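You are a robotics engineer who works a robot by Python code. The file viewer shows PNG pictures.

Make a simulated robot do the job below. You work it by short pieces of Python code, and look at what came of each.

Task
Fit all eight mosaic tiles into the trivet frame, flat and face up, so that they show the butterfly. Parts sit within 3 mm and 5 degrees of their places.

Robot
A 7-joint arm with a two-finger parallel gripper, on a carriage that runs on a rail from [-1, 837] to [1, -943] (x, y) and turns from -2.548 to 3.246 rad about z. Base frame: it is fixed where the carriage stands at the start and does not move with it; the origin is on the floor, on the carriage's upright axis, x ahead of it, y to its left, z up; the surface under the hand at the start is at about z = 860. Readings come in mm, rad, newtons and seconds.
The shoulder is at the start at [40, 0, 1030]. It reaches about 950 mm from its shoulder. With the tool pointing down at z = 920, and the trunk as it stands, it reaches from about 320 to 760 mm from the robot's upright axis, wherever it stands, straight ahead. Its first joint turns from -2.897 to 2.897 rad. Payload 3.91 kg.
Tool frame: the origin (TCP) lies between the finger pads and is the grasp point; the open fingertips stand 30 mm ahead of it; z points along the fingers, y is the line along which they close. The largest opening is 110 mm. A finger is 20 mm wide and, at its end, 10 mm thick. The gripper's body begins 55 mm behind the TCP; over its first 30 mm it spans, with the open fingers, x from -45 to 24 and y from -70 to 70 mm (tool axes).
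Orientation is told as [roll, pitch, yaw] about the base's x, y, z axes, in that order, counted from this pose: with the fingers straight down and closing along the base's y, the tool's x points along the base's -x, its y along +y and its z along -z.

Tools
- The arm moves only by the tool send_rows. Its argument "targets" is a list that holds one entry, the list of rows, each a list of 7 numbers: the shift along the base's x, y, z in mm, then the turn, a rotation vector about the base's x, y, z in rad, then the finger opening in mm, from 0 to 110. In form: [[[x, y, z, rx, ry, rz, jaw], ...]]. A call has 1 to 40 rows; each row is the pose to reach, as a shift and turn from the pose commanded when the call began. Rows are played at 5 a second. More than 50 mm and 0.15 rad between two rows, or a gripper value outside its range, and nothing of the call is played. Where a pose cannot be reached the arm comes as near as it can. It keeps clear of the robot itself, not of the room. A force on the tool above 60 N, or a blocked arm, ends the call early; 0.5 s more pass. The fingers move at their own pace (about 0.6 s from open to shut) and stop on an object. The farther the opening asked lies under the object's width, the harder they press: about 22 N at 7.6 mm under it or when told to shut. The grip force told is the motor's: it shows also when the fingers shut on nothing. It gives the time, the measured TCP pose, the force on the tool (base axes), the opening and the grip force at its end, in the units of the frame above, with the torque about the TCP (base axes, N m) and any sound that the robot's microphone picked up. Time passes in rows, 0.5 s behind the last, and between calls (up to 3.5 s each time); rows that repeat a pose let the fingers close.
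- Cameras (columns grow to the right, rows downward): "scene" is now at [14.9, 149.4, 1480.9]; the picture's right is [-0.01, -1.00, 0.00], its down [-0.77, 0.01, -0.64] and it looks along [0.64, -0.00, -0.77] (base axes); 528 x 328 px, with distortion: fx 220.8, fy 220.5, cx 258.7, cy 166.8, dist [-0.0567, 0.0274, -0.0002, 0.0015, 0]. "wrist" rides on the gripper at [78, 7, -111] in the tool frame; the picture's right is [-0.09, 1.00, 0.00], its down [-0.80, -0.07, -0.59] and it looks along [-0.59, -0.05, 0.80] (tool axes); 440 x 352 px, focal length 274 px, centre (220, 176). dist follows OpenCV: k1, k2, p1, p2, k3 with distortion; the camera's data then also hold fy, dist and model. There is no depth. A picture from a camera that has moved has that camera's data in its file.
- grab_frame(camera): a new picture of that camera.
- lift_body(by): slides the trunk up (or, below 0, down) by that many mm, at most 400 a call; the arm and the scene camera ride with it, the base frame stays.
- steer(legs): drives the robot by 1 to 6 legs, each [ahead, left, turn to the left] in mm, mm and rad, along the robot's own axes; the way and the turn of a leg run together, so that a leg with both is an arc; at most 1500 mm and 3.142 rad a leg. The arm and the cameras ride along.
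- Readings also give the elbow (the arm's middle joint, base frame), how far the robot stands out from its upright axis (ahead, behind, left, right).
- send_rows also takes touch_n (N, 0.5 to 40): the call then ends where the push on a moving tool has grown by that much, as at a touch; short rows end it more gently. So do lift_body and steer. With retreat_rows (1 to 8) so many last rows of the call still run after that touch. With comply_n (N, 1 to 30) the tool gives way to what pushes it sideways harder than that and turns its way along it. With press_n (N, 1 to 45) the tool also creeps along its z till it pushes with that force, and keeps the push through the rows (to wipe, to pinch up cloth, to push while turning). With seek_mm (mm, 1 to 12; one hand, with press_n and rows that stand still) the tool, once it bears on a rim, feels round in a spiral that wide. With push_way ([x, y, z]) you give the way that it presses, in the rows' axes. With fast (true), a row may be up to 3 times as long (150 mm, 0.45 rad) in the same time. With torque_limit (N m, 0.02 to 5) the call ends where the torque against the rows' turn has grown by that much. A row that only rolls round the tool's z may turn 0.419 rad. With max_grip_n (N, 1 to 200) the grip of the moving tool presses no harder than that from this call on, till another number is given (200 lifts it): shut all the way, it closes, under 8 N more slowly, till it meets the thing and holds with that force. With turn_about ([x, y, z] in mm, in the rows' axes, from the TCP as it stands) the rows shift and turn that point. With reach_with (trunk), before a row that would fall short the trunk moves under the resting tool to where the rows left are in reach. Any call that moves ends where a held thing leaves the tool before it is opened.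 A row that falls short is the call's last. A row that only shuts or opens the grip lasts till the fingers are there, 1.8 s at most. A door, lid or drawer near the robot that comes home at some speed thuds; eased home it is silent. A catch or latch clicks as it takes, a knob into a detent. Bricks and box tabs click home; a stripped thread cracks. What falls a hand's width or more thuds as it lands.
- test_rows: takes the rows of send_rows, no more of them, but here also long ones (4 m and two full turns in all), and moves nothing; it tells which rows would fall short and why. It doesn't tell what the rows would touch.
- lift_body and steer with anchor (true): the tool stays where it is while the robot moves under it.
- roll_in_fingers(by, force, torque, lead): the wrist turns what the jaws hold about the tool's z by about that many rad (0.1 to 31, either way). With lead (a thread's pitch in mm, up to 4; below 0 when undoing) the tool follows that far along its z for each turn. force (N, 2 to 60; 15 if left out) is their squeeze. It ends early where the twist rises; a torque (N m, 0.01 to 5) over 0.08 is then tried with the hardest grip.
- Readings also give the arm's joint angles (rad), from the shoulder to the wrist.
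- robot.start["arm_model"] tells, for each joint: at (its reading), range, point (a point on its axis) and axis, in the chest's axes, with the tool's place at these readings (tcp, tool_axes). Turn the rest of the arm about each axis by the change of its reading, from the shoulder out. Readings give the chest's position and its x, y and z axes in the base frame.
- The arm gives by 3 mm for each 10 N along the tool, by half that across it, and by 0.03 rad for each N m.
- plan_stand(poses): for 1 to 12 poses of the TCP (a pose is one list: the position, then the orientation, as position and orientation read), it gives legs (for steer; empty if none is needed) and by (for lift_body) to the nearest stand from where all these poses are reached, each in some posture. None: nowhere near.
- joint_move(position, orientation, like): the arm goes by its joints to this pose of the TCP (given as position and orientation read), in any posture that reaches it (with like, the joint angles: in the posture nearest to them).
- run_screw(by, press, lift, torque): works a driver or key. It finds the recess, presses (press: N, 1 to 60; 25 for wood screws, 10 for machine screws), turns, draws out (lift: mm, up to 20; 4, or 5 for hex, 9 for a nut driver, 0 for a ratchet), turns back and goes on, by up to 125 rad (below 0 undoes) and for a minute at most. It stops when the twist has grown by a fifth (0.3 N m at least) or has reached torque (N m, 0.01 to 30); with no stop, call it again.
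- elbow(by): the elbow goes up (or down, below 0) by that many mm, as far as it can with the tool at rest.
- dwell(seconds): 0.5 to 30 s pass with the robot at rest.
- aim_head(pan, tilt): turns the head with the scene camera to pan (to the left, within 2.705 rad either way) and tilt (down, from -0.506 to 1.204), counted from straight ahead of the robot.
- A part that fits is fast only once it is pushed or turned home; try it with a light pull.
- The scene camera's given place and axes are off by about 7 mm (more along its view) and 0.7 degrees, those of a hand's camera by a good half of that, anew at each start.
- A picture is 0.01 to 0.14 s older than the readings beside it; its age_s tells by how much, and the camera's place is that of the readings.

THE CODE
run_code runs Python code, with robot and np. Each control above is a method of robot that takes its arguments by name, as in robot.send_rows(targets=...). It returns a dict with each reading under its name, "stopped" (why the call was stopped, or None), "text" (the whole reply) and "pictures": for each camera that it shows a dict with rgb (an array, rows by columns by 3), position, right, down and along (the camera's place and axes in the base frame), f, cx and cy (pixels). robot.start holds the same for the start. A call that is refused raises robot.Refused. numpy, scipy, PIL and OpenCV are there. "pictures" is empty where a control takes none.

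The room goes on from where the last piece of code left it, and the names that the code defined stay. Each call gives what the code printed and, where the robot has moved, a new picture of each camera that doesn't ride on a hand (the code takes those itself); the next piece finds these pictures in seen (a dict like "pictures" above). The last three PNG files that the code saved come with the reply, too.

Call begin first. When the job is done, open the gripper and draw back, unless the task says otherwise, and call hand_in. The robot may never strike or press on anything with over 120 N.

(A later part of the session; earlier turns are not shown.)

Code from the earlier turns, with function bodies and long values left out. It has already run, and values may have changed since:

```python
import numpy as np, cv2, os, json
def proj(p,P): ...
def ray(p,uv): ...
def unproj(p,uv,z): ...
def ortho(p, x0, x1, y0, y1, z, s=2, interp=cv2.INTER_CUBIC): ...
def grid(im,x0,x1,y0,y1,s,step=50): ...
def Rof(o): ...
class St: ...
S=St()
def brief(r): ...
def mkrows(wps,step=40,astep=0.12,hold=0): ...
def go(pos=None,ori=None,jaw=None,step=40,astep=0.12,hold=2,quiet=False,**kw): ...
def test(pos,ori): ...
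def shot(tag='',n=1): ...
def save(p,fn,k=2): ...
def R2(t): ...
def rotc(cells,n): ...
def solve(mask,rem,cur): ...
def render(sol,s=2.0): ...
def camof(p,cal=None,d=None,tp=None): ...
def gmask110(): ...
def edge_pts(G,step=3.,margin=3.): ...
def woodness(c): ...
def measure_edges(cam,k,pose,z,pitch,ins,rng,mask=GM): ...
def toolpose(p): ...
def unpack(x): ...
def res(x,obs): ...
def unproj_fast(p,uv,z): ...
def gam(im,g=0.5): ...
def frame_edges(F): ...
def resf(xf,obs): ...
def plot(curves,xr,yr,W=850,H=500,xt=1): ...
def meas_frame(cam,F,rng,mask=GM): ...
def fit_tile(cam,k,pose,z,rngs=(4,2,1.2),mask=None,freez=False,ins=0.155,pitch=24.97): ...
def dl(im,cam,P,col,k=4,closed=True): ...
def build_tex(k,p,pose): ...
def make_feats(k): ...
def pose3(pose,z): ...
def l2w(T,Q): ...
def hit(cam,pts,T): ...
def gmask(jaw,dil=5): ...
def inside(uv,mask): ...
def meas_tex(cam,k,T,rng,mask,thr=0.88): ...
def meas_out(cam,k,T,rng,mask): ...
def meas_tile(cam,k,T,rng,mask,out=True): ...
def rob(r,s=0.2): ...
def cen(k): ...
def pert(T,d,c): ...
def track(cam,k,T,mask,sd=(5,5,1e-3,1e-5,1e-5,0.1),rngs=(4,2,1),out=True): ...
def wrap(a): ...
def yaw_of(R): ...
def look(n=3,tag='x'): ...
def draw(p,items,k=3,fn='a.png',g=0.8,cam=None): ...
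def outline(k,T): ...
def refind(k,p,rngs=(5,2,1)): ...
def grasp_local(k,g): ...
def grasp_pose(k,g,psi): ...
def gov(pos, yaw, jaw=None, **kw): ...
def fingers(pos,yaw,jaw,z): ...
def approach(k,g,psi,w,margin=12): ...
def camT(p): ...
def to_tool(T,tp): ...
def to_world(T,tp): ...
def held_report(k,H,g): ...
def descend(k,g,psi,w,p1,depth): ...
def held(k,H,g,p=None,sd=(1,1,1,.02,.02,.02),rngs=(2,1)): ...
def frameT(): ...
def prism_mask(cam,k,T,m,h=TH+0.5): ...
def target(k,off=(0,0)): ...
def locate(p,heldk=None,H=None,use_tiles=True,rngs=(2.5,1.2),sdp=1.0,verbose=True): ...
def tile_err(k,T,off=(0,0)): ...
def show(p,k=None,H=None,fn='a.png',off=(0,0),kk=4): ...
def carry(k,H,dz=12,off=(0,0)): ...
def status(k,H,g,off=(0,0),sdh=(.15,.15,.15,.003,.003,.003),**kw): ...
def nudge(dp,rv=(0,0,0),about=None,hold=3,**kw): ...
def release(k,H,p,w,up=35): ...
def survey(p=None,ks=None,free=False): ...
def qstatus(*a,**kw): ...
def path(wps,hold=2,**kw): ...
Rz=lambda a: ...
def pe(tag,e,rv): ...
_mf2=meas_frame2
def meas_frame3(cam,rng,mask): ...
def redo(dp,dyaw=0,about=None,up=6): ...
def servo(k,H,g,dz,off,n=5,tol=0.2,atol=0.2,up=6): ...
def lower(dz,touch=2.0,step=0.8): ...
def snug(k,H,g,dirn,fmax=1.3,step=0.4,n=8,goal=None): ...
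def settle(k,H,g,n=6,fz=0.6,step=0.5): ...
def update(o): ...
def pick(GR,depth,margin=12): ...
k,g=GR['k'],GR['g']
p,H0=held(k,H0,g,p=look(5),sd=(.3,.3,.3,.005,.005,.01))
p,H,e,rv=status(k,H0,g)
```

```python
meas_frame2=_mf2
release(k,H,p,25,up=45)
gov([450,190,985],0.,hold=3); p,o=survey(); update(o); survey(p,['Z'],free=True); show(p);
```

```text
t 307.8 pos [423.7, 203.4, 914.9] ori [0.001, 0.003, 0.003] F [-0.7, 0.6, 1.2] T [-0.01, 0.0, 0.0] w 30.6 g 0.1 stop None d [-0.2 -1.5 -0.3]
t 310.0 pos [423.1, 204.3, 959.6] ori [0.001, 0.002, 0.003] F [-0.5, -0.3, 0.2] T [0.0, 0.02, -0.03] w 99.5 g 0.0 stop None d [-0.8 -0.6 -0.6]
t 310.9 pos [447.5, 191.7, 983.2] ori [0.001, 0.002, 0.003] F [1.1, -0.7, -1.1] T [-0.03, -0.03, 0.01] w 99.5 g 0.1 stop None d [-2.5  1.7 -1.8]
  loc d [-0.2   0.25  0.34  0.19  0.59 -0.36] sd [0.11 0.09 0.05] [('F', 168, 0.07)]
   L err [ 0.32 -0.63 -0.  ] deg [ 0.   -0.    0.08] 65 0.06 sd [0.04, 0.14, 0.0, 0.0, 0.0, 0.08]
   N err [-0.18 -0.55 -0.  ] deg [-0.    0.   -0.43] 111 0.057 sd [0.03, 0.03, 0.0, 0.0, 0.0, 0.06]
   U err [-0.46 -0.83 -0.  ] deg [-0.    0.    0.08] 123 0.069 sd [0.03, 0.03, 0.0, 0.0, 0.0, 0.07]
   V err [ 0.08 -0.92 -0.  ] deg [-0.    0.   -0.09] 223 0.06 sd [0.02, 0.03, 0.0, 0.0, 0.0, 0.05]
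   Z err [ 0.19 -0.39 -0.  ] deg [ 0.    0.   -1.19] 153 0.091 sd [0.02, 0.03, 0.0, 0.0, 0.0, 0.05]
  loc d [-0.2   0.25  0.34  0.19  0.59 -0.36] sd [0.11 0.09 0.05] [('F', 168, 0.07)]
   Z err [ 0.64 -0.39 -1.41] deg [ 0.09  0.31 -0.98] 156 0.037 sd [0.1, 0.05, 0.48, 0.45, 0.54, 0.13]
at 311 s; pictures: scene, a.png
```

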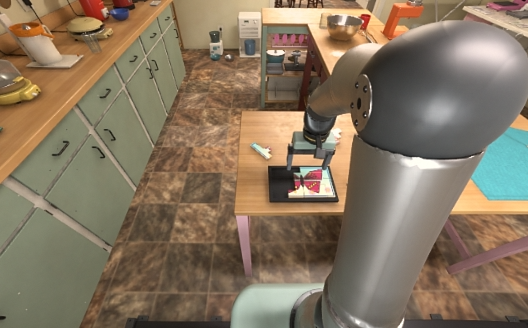

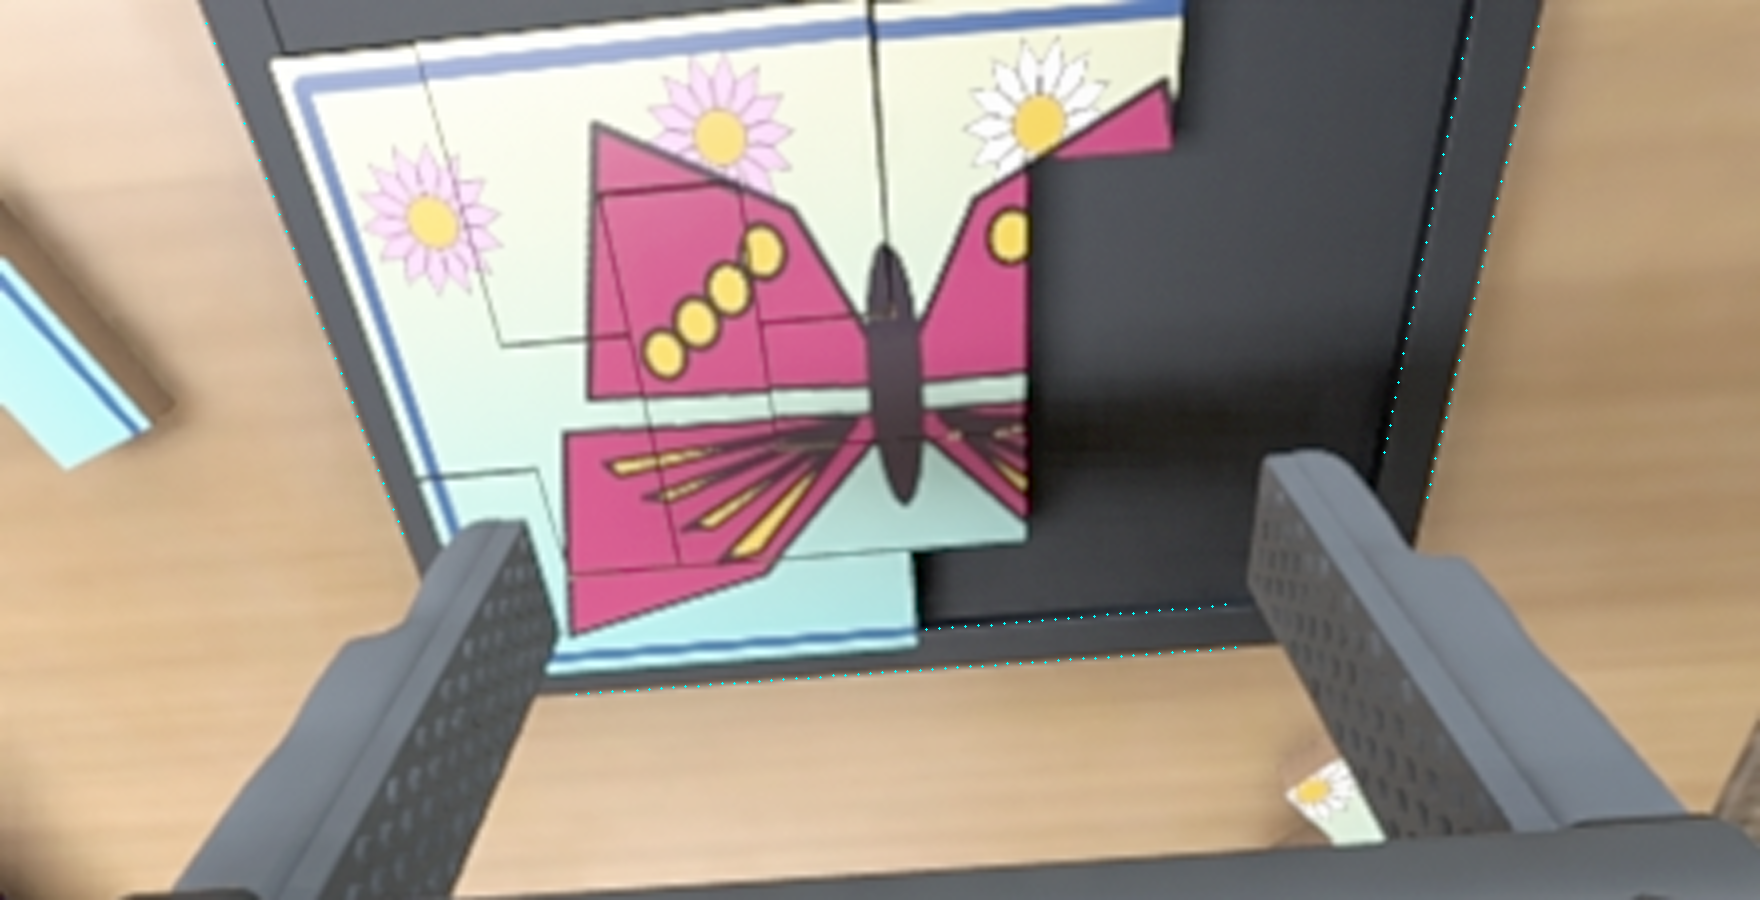

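```python
GR=dict(k='W',g=(1.0,6.53),psi=np.pi/2,w=50); k,g=GR['k'],GR['g']
p,H0=pick(GR,5.0,margin=11)
```

```text
grasp [702.6  16. ] -65.0
t 313.6 pos [706.0, 15.3, 959.2] ori [-0.001, 0.002, -1.137] F [0.3, 0.3, -0.2] T [0.03, 0.03, 0.02] w 99.5 g 0.0 stop None d [ 3.4 -0.7 -0.8]
W seen [ 6.7278e+02 -3.7922e+01  4.4200e-01] 186 0.07 [-0.41, 0.51, 0.0, -0.0, -0.0, 0.33]
t 314.9 pos [701.5, 16.7, 915.2] ori [-0.002, 0.002, -1.128] F [-1.0, 0.5, -0.5] T [-0.01, -0.01, 0.02] w 60.6 g 0.1 stop None d [-0.  -0.8  0.2]
W seen [ 6.7316e+02 -3.9285e+01  4.4500e-01] 179 0.131 [0.22, -1.31, 0.0, -0.0, -0.0, 0.16]
tool - grasp [-0.2   1.13] -0.13
t 315.8 pos [701.5, 14.2, 904.2] ori [-0.002, 0.0, -1.128] F [-0.1, 0.4, 0.2] T [-0.05, 0.0, 0.0] w 60.6 g 0.0 stop None d [-0.2 -2.2 -0.7]
{'n': 171, 'med': 0.064, 'd': [0.61, 0.69, 0.54, 0.0, -0.01, -0.17], 'sd': [0.02, 0.06, 0.1, 0.06, 0.05, 0.05]} grasp point in tool [ 0.43  1.37 32.26] depth -2.26 tilt(x,y) [ 0.01 -0.12] yaw 0.05
t 316.9 pos [703.1, 16.9, 895.7] ori [-0.002, 0.002, -1.128] F [0.3, -0.1, 0.3] T [-0.02, 0.0, 0.0] w 60.6 g 0.1 stop None d [ 0.3 -0.5 -1.9]
{'n': 171, 'med': 0.06, 'd': [0.41, 0.63, 0.6, -0.0, -0.01, -0.2], 'sd': [0.02, 0.06, 0.09, 0.06, 0.05, 0.05]} grasp point in tool [ 0.07 -0.84 23.86] depth 6.14 tilt(x,y) [ 0.1  -0.09] yaw 0.08
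grasp point in tool [-0.36  0.2  24.88] depth 5.12 tilt(x,y) [ 0.09 -0.11] yaw 0.07
t 319.4 pos [701.9, 16.1, 897.7] ori [-0.001, 0.0, -1.13] F [-0.6, 0.6, 0.9] T [-0.02, -0.05, 0.02] w 48.8 g 21.7 stop None d [-0.3 -1.  -0.7]
  held 157 0.056 sd [0.06, 0.03, 0.12, 0.19, 0.14, 0.08] grasp point in tool [-0.73 -0.24 25.01] depth 4.99 tilt(x,y) [-0.1  -0.03] yaw -0.01
t 320.7 pos [701.8, 15.5, 913.6] ori [-0.003, 0.0, -1.13] F [0.6, 0.0, -1.1] T [-0.01, -0.02, 0.02] w 48.8 g 22.2 stop None d [-0.4 -1.6  0.2]
  held 167 0.063 sd [0.06, 0.03, 0.12, 0.22, 0.17, 0.08] grasp point in tool [-0.74 -0.24 24.97] depth 5.03 tilt(x,y) [-0.33 -0.21] yaw 0.04
at 321 s; pictures: scene, a.png, b.png
```

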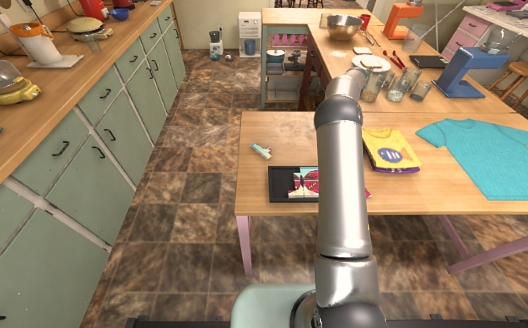

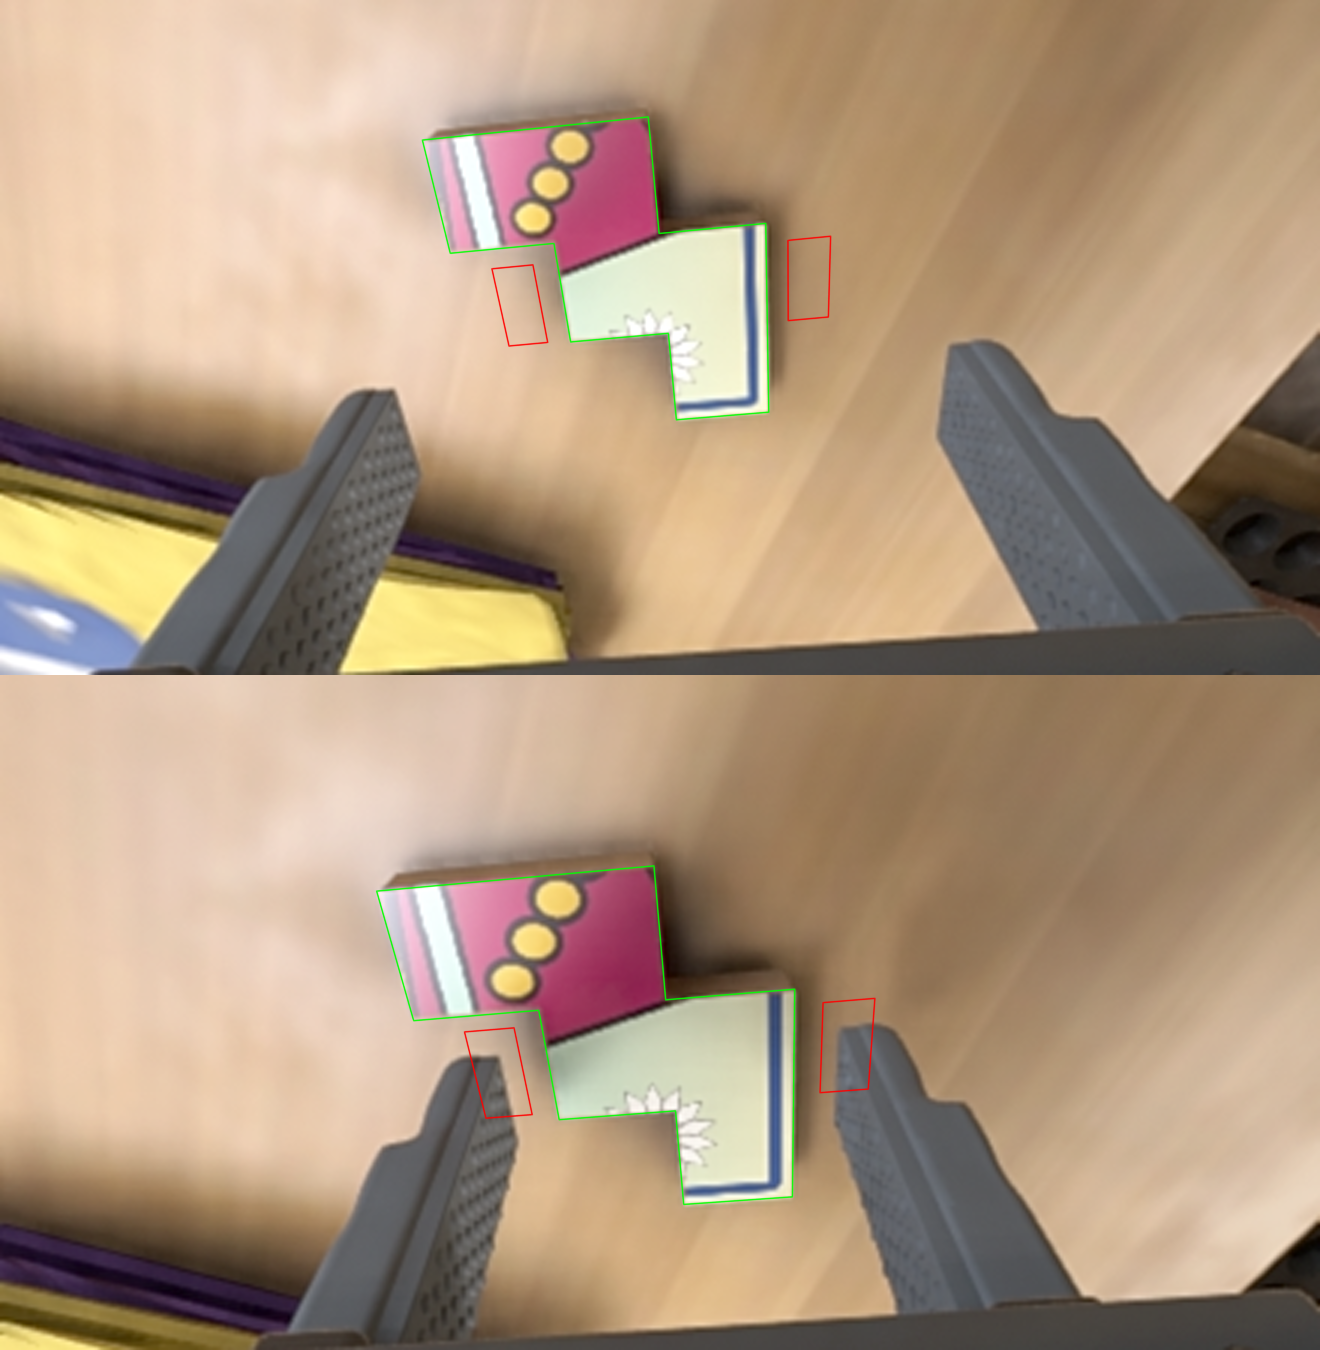

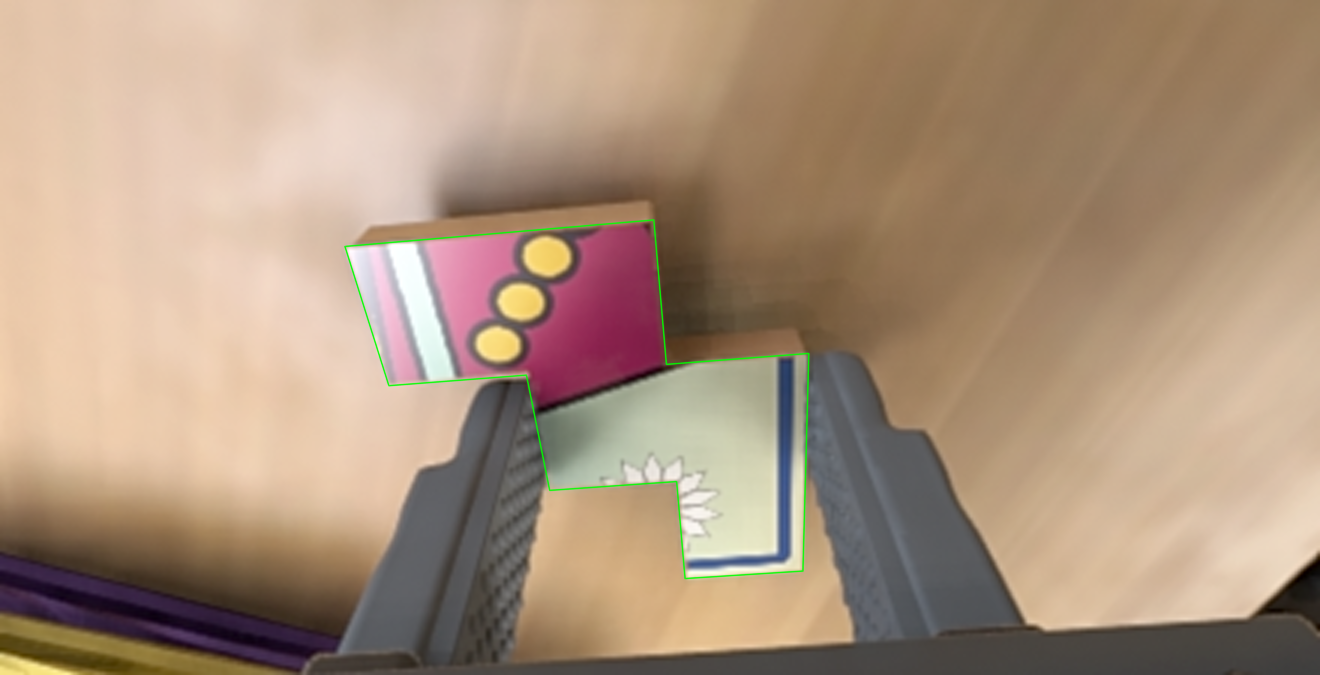

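```python
off=(2.2,1.8)
carry(k,H0,dz=16,off=off)
p,H0=held(k,H0,g,p=look(5),sd=(.3,.3,.3,.005,.005,.01))
p,H,e,rv=servo(k,H0,g,13.5,off,n=2,tol=0.7,atol=0.35)
st=lower(e[2]-7.8,step=0.8); p,H,e,rv=status(k,H0,g)
show(p,k,H);
```

```text
t 328.9 pos [413.3, 258.5, 923.0] ori [0.002, 0.001, 1.573] F [-0.6, -0.1, -0.7] T [0.02, 0.01, -0.02] w 48.8 g 21.7 stop None d [-0.3  0.9 -1.6]
  held 148 0.04 sd [0.06, 0.03, 0.12, 0.19, 0.15, 0.08] grasp point in tool [-0.69 -0.24 24.92] depth 5.08 tilt(x,y) [-0.17 -0.09] yaw -0.03
servo [-0.72  1.48 14.78] [-0.23  0.2   0.03] [0.002, 0.001, 1.573] [-0.257, 0.246, -0.077, 2.234, 0.028, 0.665, -1.412]
servo [ 1.00e-02 -2.20e-01  1.42e+01] [-0.23  0.18 -0.02] [0.002, 0.001, 1.571] [-0.251, 0.25, -0.077, 2.232, 0.03, 0.663, -1.417]
  held 146 0.036 sd [0.05, 0.03, 0.09, 0.14, 0.11, 0.07] grasp point in tool [-0.62 -0.24 24.86] depth 5.14 tilt(x,y) [-0.11 -0.03] yaw 0.03
  loc d [ 0.6   0.45 -0.07 -0.56  0.6  -0.56] sd [0.04 0.05 0.06] [('F', 107, 0.09), ('V', 29, 0.08), ('Z', 128, 0.13)]
  ERR [2.39 1.53 6.6 ] deg [-0.2   0.19 -0.01] mean F [-0.01, -0.18, -0.87]
at 333 s; pictures: scene, a.png
```

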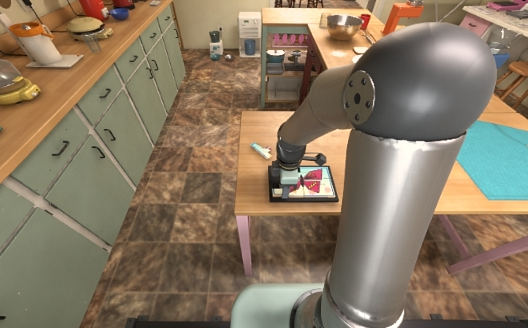

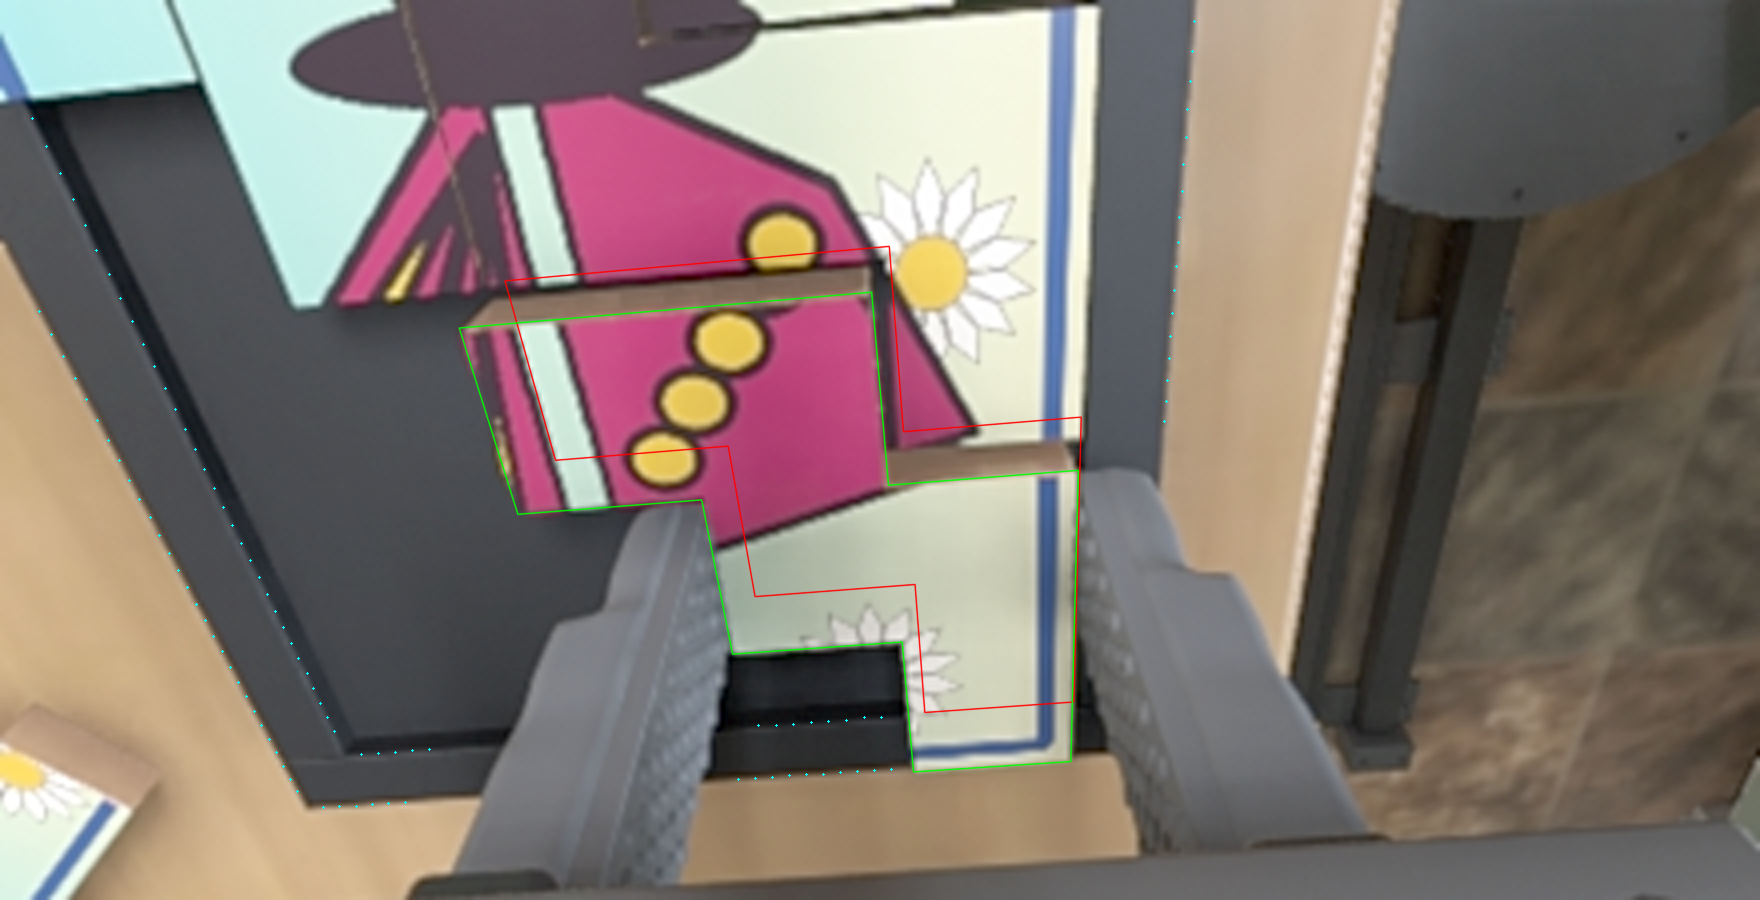

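```python
nudge([-1.0,-2.0,0.3],quiet=True,hold=4); p,H,e,rv=status(k,H0,g,use_tiles=False)
if e[1]>-0.3: p,H,e,rv=snug(k,H0,g,(0,-1),goal=np.array([0,-0.5]),step=0.35,n=5)
st=lower(e[2]-1.8,step=0.7); p,H,e,rv=status(k,H0,g,use_tiles=False)
```

```text
held 135 0.033 sd [0.05, 0.03, 0.09, 0.14, 0.12, 0.07] grasp point in tool [-0.65 -0.24 24.87] depth 5.13 tilt(x,y) [-0.14 -0.05] yaw 0.02
  loc d [-0.11  0.47 -0.75 -0.1   0.25  0.35] sd [0.05 0.09 0.08] [('F', 108, 0.09)]
  ERR [ 1.71 -1.16  7.07] deg [-0.25  0.16 -0.05] mean F [0.25, 0.04, -0.91]
  held 124 0.037 sd [0.06, 0.03, 0.09, 0.14, 0.13, 0.07] grasp point in tool [-0.68 -0.25 24.88] depth 5.12 tilt(x,y) [-0.18 -0.09] yaw 0.02
  loc d [-0.42  0.94 -0.54 -0.31  0.17  0.61] sd [0.05 0.09 0.08] [('F', 115, 0.1)]
  ERR [ 0.78 -1.15  2.69] deg [-0.25  0.22 -0.03] mean F [0.03, 0.07, -1.51]
at 336 s; pictures: scene
```

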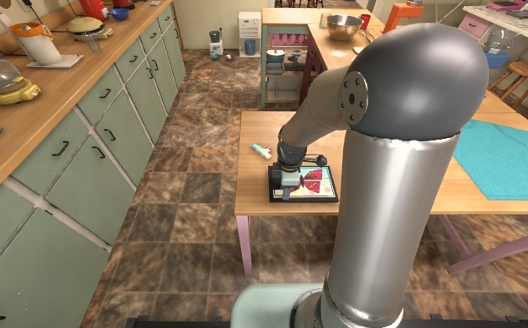

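```python
_loc=locate
def locate(p,heldk=None,H=None,use_tiles=None,**kw): return _loc(p,heldk,H,use_tiles=USE_T if use_tiles is None else use_tiles,**kw)
USE_T=False
nudge([-0.5,0,-1.3],quiet=True)
p,H,e,rv=snug(k,H0,g,(-1,0),goal=np.array([-0.6,0]),step=0.35,n=6)
p,H,e,rv=settle(k,H0,g,step=0.45)
```

```text
snug [-0.24 -1.1   1.16] [-0.24  0.18 -0.03] [-0.13  0.15 -0.93] [-0.01, -0.01, 0.01]
  snug [-0.24 -1.1   1.16] [-0.24  0.18 -0.03] [-0.1  -0.07 -0.82] [-0.03, -0.04, -0.02]
  snug [-0.24 -1.09  1.16] [-0.25  0.18 -0.03] [-0.02 -0.03 -0.74] [-0.01, 0.0, 0.03]
  snug [-0.24 -1.09  1.16] [-0.25  0.18 -0.03] [ 0.02 -0.03 -1.01] [0.02, 0.02, 0.04]
  snug [-0.69 -1.18  1.12] [-0.25  0.08  0.05] [ 1.93  0.13 -0.4 ] [-0.01, -0.05, 0.04]
  settle [-0.68 -1.17  1.09] [-0.24  0.08  0.05] [ 2.33 -0.01 -0.34] [0.01, -0.07, 0.0]
  settle [-0.68 -1.15  1.07] [-0.24  0.08  0.05] [ 2.29 -0.06 -0.77] [-0.01, -0.08, 0.04]
  settle [-0.64 -1.24 -0.17] [-0.24  0.21  0.03] [ 0.78 -0.13 -0.26] [-0.01, -0.01, 0.03]
  settle [-0.64 -1.21 -0.16] [-0.24  0.21  0.02] [-0.04 -0.1  -0.67] [-0.02, -0.02, -0.02]
  settle [-0.63 -0.45 -0.34] [-0.14  0.28  0.04] [-0.21 -1.01  2.76] [0.08, 0.09, 0.02]
at 350 s; pictures: scene
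```

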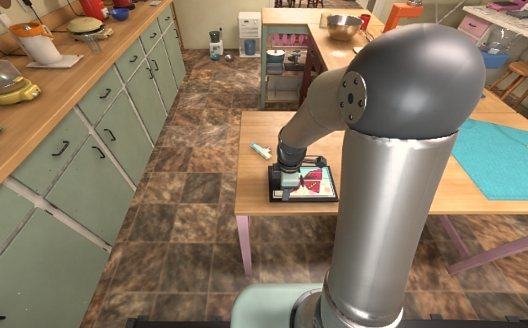

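```python
release(k,H,p,50,up=45)
gov([445,200,990],0.,hold=3); p,o=survey(); update(o); show(p);
```

```text
t 351.2 pos [411.7, 255.0, 906.6] ori [0.003, -0.001, 1.573] F [-0.7, -1.0, -0.2] T [0.01, 0.0, 0.04] w 54.6 g 0.0 stop None d [ 0.7  0.9 -1.8]
t 353.5 pos [411.9, 254.4, 952.3] ori [0.003, -0.001, 1.573] F [0.0, -0.5, 0.7] T [0.01, 0.01, -0.02] w 100.0 g 0.0 stop None d [ 0.9  0.3 -1.1]
t 357.0 pos [445.1, 199.8, 987.5] ori [-0.001, 0.002, 0.0] F [-0.7, 0.3, -0.8] T [0.01, 0.0, -0.01] w 100.0 g 0.1 stop None d [ 0.1 -0.2 -2.5]
  loc d [ 0.54  0.33 -1.05  0.2   0.37 -0.02] sd [0.11 0.09 0.05] [('F', 164, 0.06)]
   L err [ 0.31 -0.66 -0.  ] deg [ 0.   -0.    0.08] 58 0.084 sd [0.04, 0.12, 0.0, 0.0, 0.0, 0.09]
   N err [-0.14 -0.53 -0.  ] deg [-0.    0.   -0.32] 104 0.065 sd [0.03, 0.03, 0.0, 0.0, 0.0, 0.07]
   U err [-0.43 -0.85 -0.  ] deg [-0.    0.    0.08] 124 0.091 sd [0.03, 0.04, 0.0, 0.0, 0.0, 0.07]
   V err [ 0.09 -1.16 -0.  ] deg [-0.    0.   -0.14] 221 0.065 sd [0.02, 0.03, 0.0, 0.0, 0.0, 0.05]
   Z err [ 0.02 -1.02 -0.  ] deg [ 0.    0.   -0.23] 157 0.086 sd [0.02, 0.03, 0.0, 0.0, 0.0, 0.05]
   W err [-0.68 -0.65 -0.  ] deg [-0.   -0.    0.07] 108 0.053 sd [0.04, 0.03, 0.0, 0.0, 0.0, 0.1]
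at 357 s; pictures: scene, a.png
```

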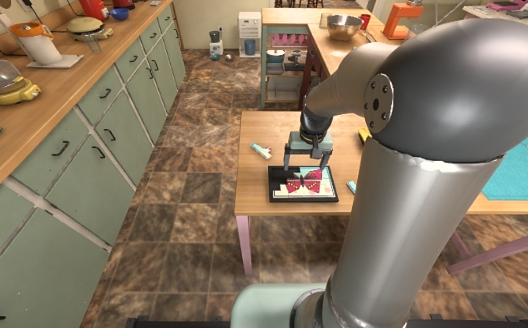

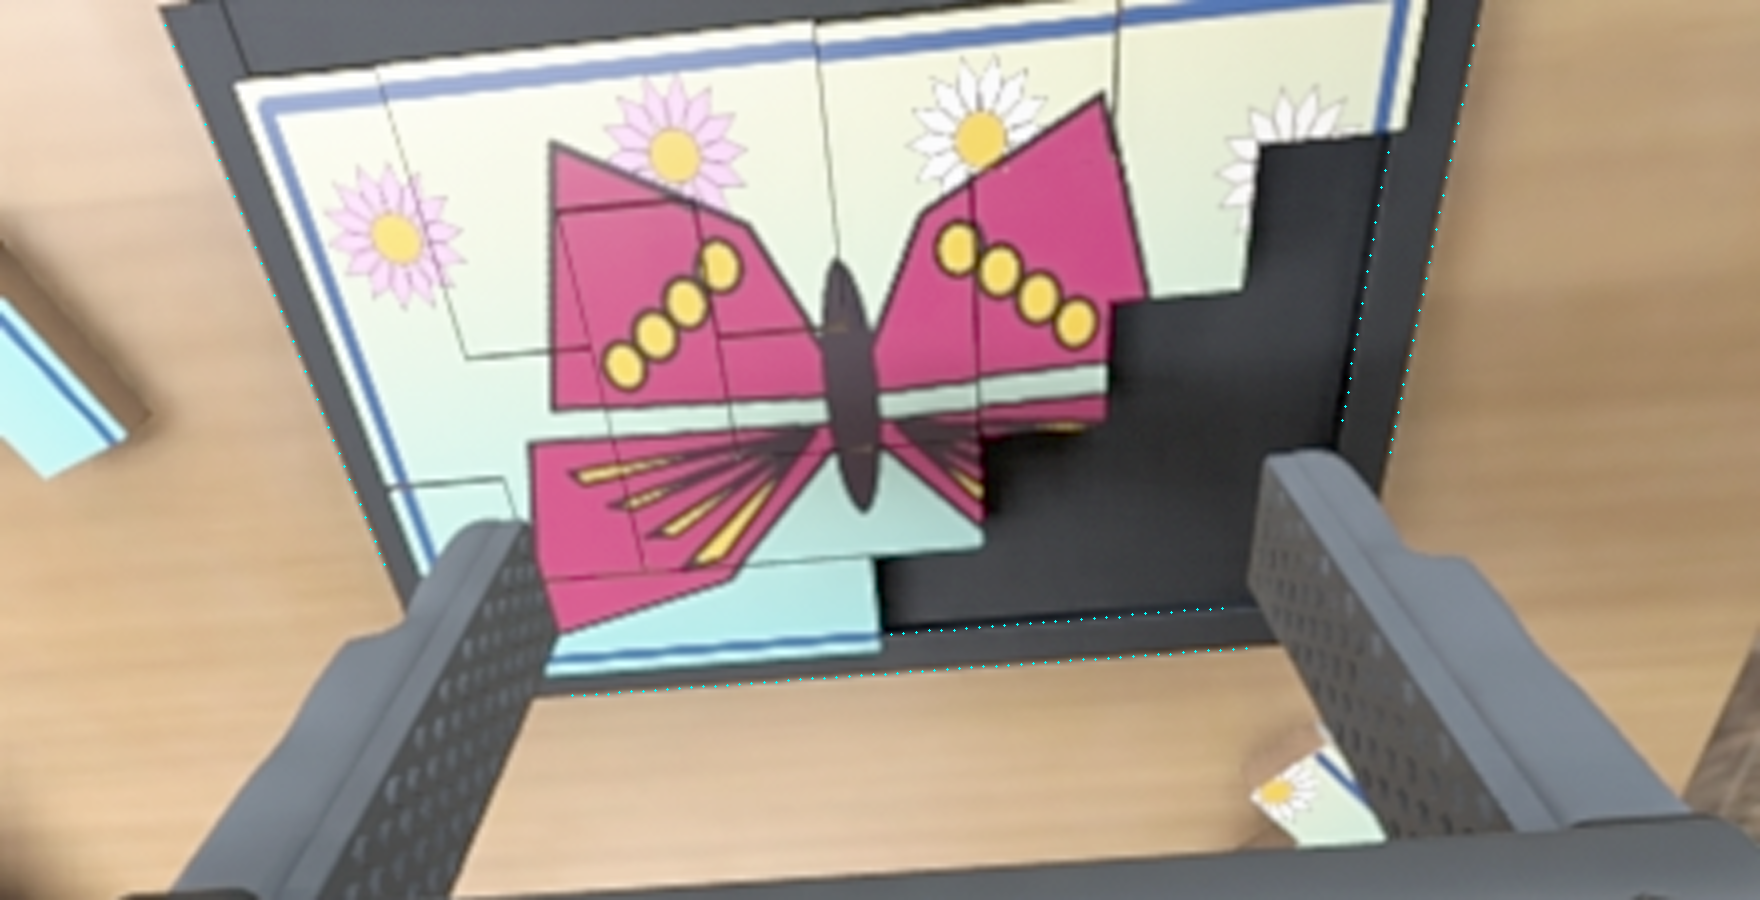

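```python
GR=dict(k='P',g=(4.0,6.55),psi=np.pi/2,w=50); k,g=GR['k'],GR['g']
xy,yaw=grasp_pose(k,g,GR['psi']); print(xy,yaw,test([*xy,897],[0,0,yaw]))
p,H0=pick(GR,5.2,margin=11); print(S.last['joint angles'])
```

```text
[399.23587899 -10.00461402] -2.806469251404105 every row is in reach
grasp [399.2 -10. ] -160.8
t 362.7 pos [398.3, -11.3, 960.1] ori [0.002, 0.001, -2.809] F [0.4, -1.2, -0.1] T [0.03, 0.02, 0.0] w 100.0 g 0.1 stop None d [-0.9 -1.3  0.1]
P seen [ 3.96703e+02 -3.71470e+01  3.35000e-01] 202 0.037 [-0.14, 0.14, -0.0, 0.0, -0.0, 0.02]
t 363.9 pos [398.8, -9.4, 913.3] ori [0.002, 0.001, -2.809] F [0.7, 0.1, 0.0] T [0.0, 0.0, 0.0] w 60.7 g 0.1 stop None d [ 0.4 -0.4 -1.7]
P seen [ 3.96361e+02 -3.73620e+01  3.35000e-01] 204 0.059 [-0.34, -0.21, 0.0, -0.0, 0.0, 0.0]
tool - grasp [-0.48  0.29] -0.13
t 364.8 pos [398.4, -9.8, 904.9] ori [0.002, 0.001, -2.809] F [0.6, 0.1, 0.4] T [0.01, 0.0, 0.02] w 60.7 g 0.0 stop None d [-0.5 -0.5 -0. ]
{'n': 204, 'med': 0.051, 'd': [0.69, -0.74, 0.29, -0.02, -0.01, -0.01], 'sd': [0.1, 0.02, 0.16, 0.06, 0.05, 0.05]} grasp point in tool [ 0.58  0.6  32.6 ] depth -2.60 tilt(x,y) [0.01 0.08] yaw -0.12
t 365.9 pos [400.0, -10.0, 895.6] ori [0.002, 0.001, -2.808] F [-0.3, -0.7, 1.3] T [0.0, -0.01, -0.01] w 60.7 g 0.1 stop None d [ 0.4 -0.3 -1.5]
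{'n': 200, 'med': 0.047, 'd': [0.9, -0.2, 0.61, -0.02, -0.0, -0.05], 'sd': [0.07, 0.02, 0.12, 0.06, 0.05, 0.05]} grasp point in tool [-0.66 -0.13 23.81] depth 6.19 tilt(x,y) [0.04 0.09] yaw -0.04
grasp point in tool [-0.16 -0.08 24.58] depth 5.42 tilt(x,y) [0.02 0.1 ] yaw -0.06
t 368.4 pos [398.9, -9.9, 896.0] ori [0.002, 0.001, -2.808] F [-0.2, 0.6, -0.6] T [0.0, 0.0, 0.03] w 48.8 g 22.1 stop None d [-0.3 -0.2 -1.8]
  held 184 0.048 sd [0.08, 0.02, 0.13, 0.22, 0.15, 0.06] grasp point in tool [-0.03 -0.33 24.6 ] depth 5.40 tilt(x,y) [ 0.07 -0.15] yaw 0.03
t 369.7 pos [399.1, -9.3, 911.6] ori [0.002, 0.001, -2.808] F [-0.5, -0.2, 0.2] T [-0.02, 0.02, 0.0] w 48.8 g 22.1 stop None d [-0.1  0.4 -1.2]
  held 188 0.045 sd [0.08, 0.03, 0.14, 0.28, 0.17, 0.07] grasp point in tool [-0.04 -0.33 24.66] depth 5.34 tilt(x,y) [ 0.03 -0.47] yaw 0.02
[-0.232, 0.468, -0.866, 2.152, 0.527, 0.745, 1.824]
at 370 s; pictures: scene, a.png, b.png
```

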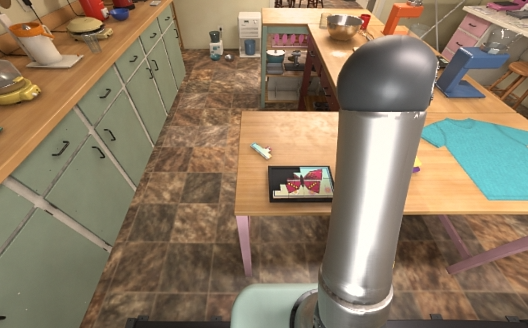

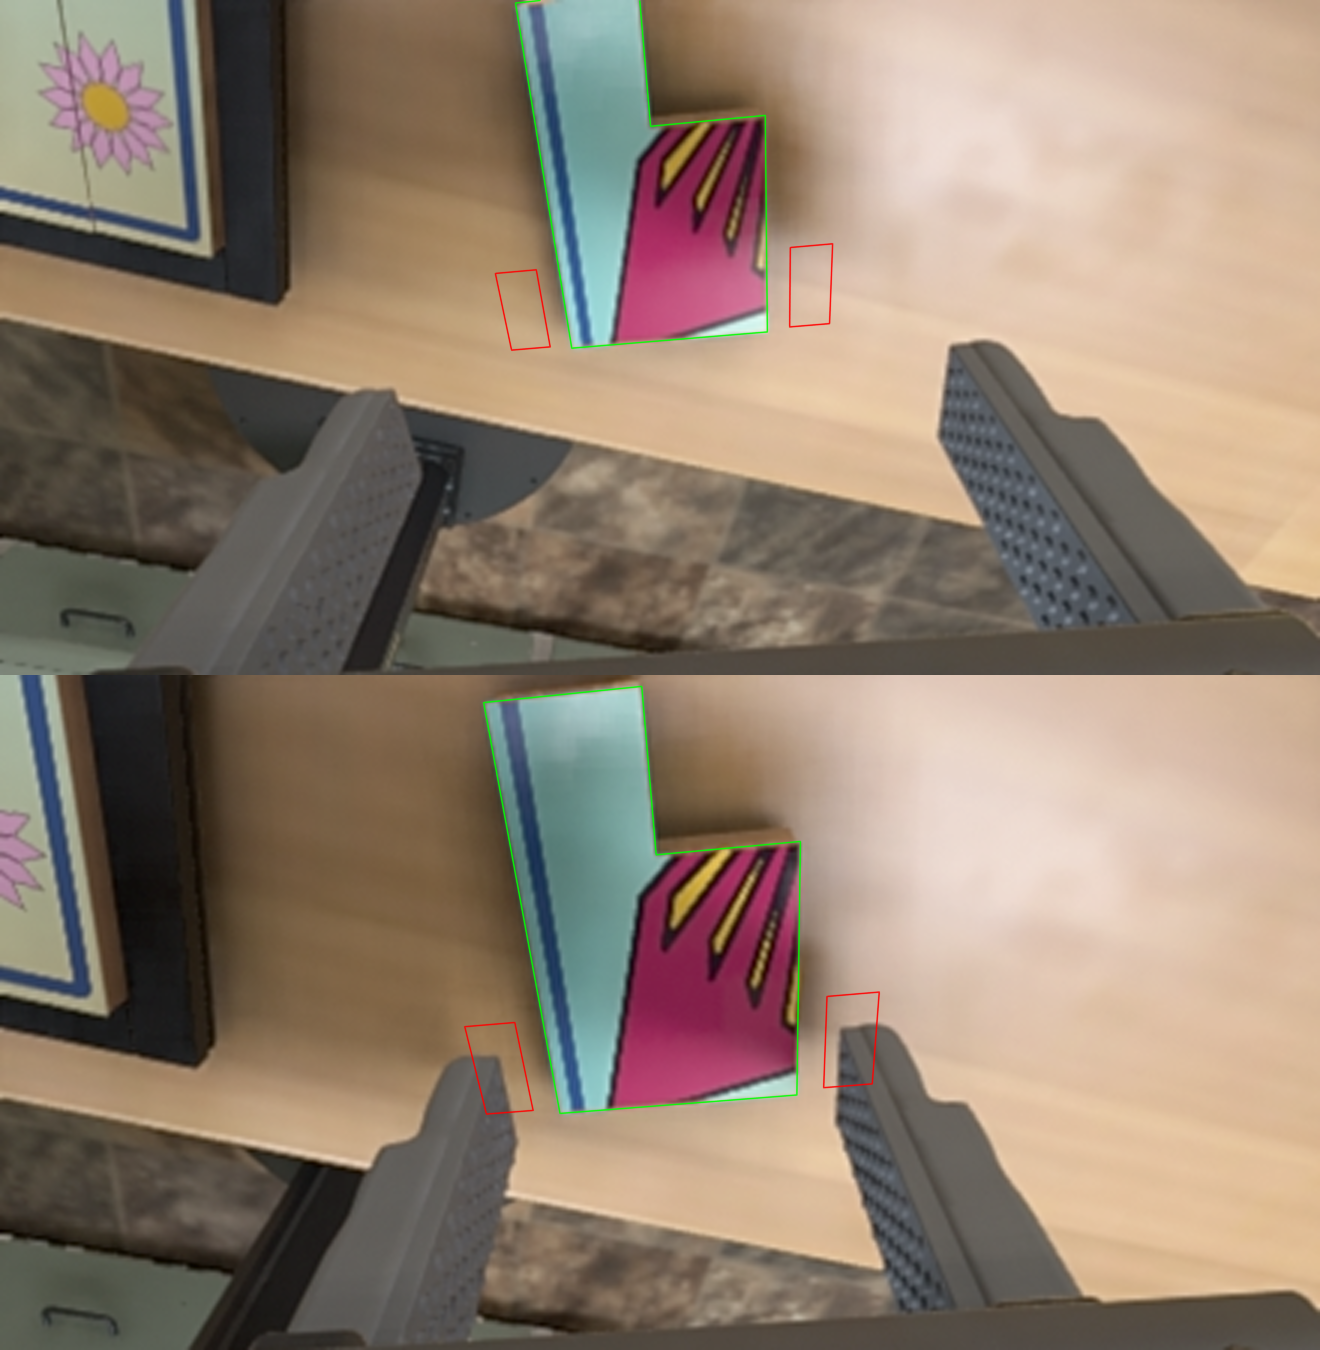

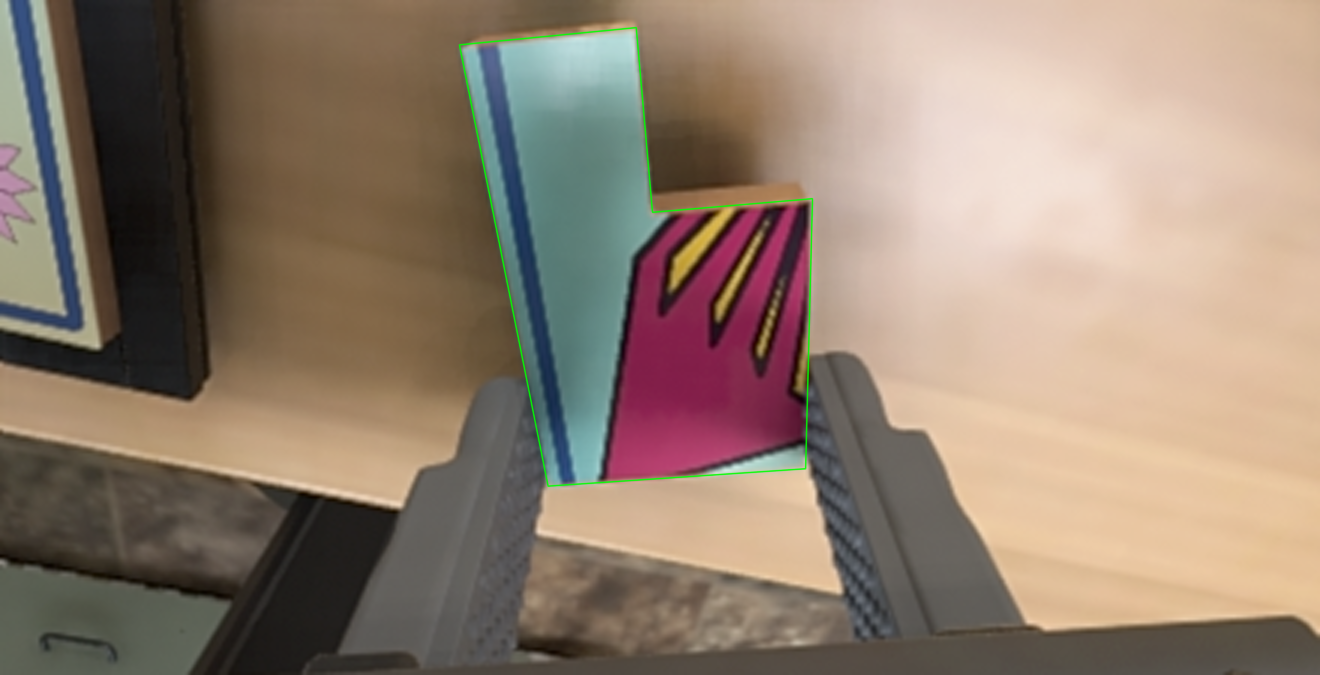

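```python
USE_T=True
off=(1.5,1.0)
carry(k,H0,dz=16,off=off)
p,H0=held(k,H0,g,p=look(5),sd=(.3,.3,.3,.005,.005,.01))
p,H,e,rv=servo(k,H0,g,13.5,off,n=2,tol=0.7,atol=0.35)
st=lower(e[2]-8.0,step=0.8); p,H,e,rv=status(k,H0,g)
show(p,k,H);
```

```text
t 381.2 pos [487.2, 256.2, 922.9] ori [0.004, 0.0, 1.572] F [-0.7, -0.5, -1.0] T [0.01, -0.02, 0.04] w 48.8 g 22.0 stop None d [-0.5 -1.9 -1.5]
  held 146 0.035 sd [0.08, 0.03, 0.15, 0.26, 0.19, 0.07] grasp point in tool [ 0.11 -0.29 24.45] depth 5.55 tilt(x,y) [ 0.07 -0.42] yaw -0.01
servo [-1.16 -0.18 15.05] [ 0.1   0.62 -0.02] [0.004, 0.0, 1.572] [-0.108, 0.396, 0.054, 2.0, -0.03, 0.75, -1.393]
servo [ 0.6   0.64 13.67] [ 0.12  0.62 -0.03] [0.004, 0.0, 1.572] [-0.108, 0.401, 0.056, 1.995, -0.03, 0.749, -1.391]
  held 144 0.035 sd [0.07, 0.03, 0.11, 0.16, 0.14, 0.07] grasp point in tool [ 0.1  -0.29 24.45] depth 5.55 tilt(x,y) [ 0.07 -0.4 ] yaw -0.02
  loc d [-0.36  0.45 -1.19  0.25  0.09 -0.43] sd [0.04 0.06 0.06] [('F', 85, 0.05), ('V', 20, 0.06), ('Z', 112, 0.13), ('W', 127, 0.1)]
  ERR [1.62 1.9  6.48] deg [ 0.09  0.63 -0.01] mean F [-0.31, -0.08, -0.86]
at 385 s; pictures: scene, a.png
```

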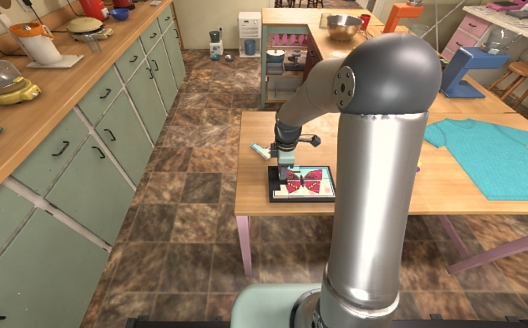

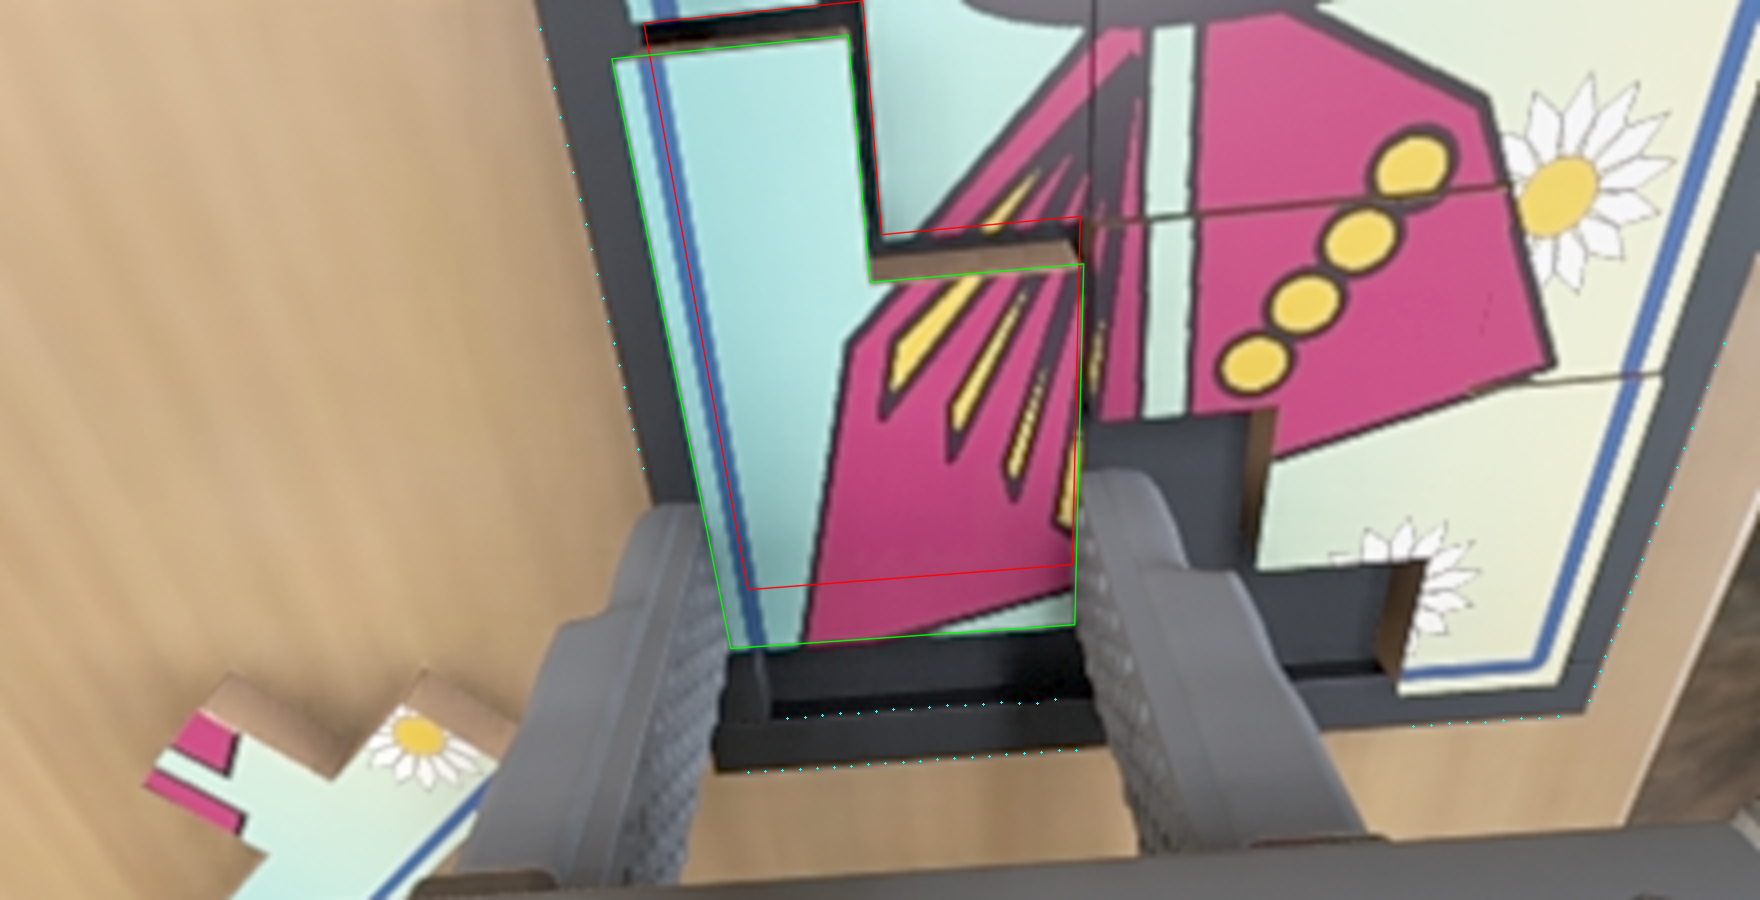

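```python
nudge([-1.6,-1.4,0.2],quiet=True,hold=4); p,H,e,rv=status(k,H0,g)
if e[0]>0.2: p,H,e,rv=snug(k,H0,g,(-1,0),goal=np.array([0.1,0]),step=0.35,n=5)
st=lower(e[2]-1.8,step=0.7); p,H,e,rv=status(k,H0,g)
if not st:
    USE_T=False
    p,H,e,rv=snug(k,H0,g,(1,-1),goal=np.array([0.6,-0.8]),step=0.35,n=7)
```

```text
held 144 0.035 sd [0.07, 0.03, 0.11, 0.16, 0.14, 0.07] grasp point in tool [ 0.09 -0.3  24.46] depth 5.54 tilt(x,y) [ 0.07 -0.39] yaw -0.02
  loc d [-0.52  0.52 -1.09  0.42 -0.02 -0.4 ] sd [0.04 0.05 0.06] [('F', 89, 0.06), ('V', 24, 0.08), ('Z', 125, 0.14), ('W', 126, 0.09)]
  ERR [-0.01  0.37  7.03] deg [ 0.09  0.61 -0.02] mean F [-0.02, 0.11, -0.91]
  held 144 0.035 sd [0.07, 0.03, 0.11, 0.16, 0.14, 0.07] grasp point in tool [ 0.09 -0.3  24.46] depth 5.54 tilt(x,y) [ 0.07 -0.39] yaw -0.02
  loc d [-0.51  0.95 -0.37  0.54 -0.04 -0.12] sd [0.04 0.05 0.06] [('F', 86, 0.07), ('V', 23, 0.08), ('Z', 124, 0.15), ('W', 126, 0.09)]
  ERR [-0.66  0.55  3.28] deg [ 0.09  0.59 -0.04] mean F [-0.07, 0.04, -0.47]
  snug [ 0.32 -0.23  1.86] [ 0.08  0.61 -0.01] [-0.13  0.05 -0.76] [0.0, 0.02, 0.0]
  snug [ 0.33 -0.25  2.67] [ 0.08  0.59 -0.01] [ 0.31  0.03 -0.89] [0.02, 0.0, 0.0]
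  snug [ 0.33 -0.25  2.66] [ 0.08  0.59 -0.01] [ 0.25  0.13 -1.  ] [0.02, 0.01, -0.02]
  snug [ 0.96 -0.21  2.44] [0.09 0.69 0.02] [-1.24 -0.05 -0.27] [0.02, 0.06, 0.05]
  snug [ 0.98 -0.89  2.35] [ 0.1   0.78 -0.07] [-3.15  0.78 -0.34] [0.03, 0.09, -0.02]
at 395 s; pictures: scene
```

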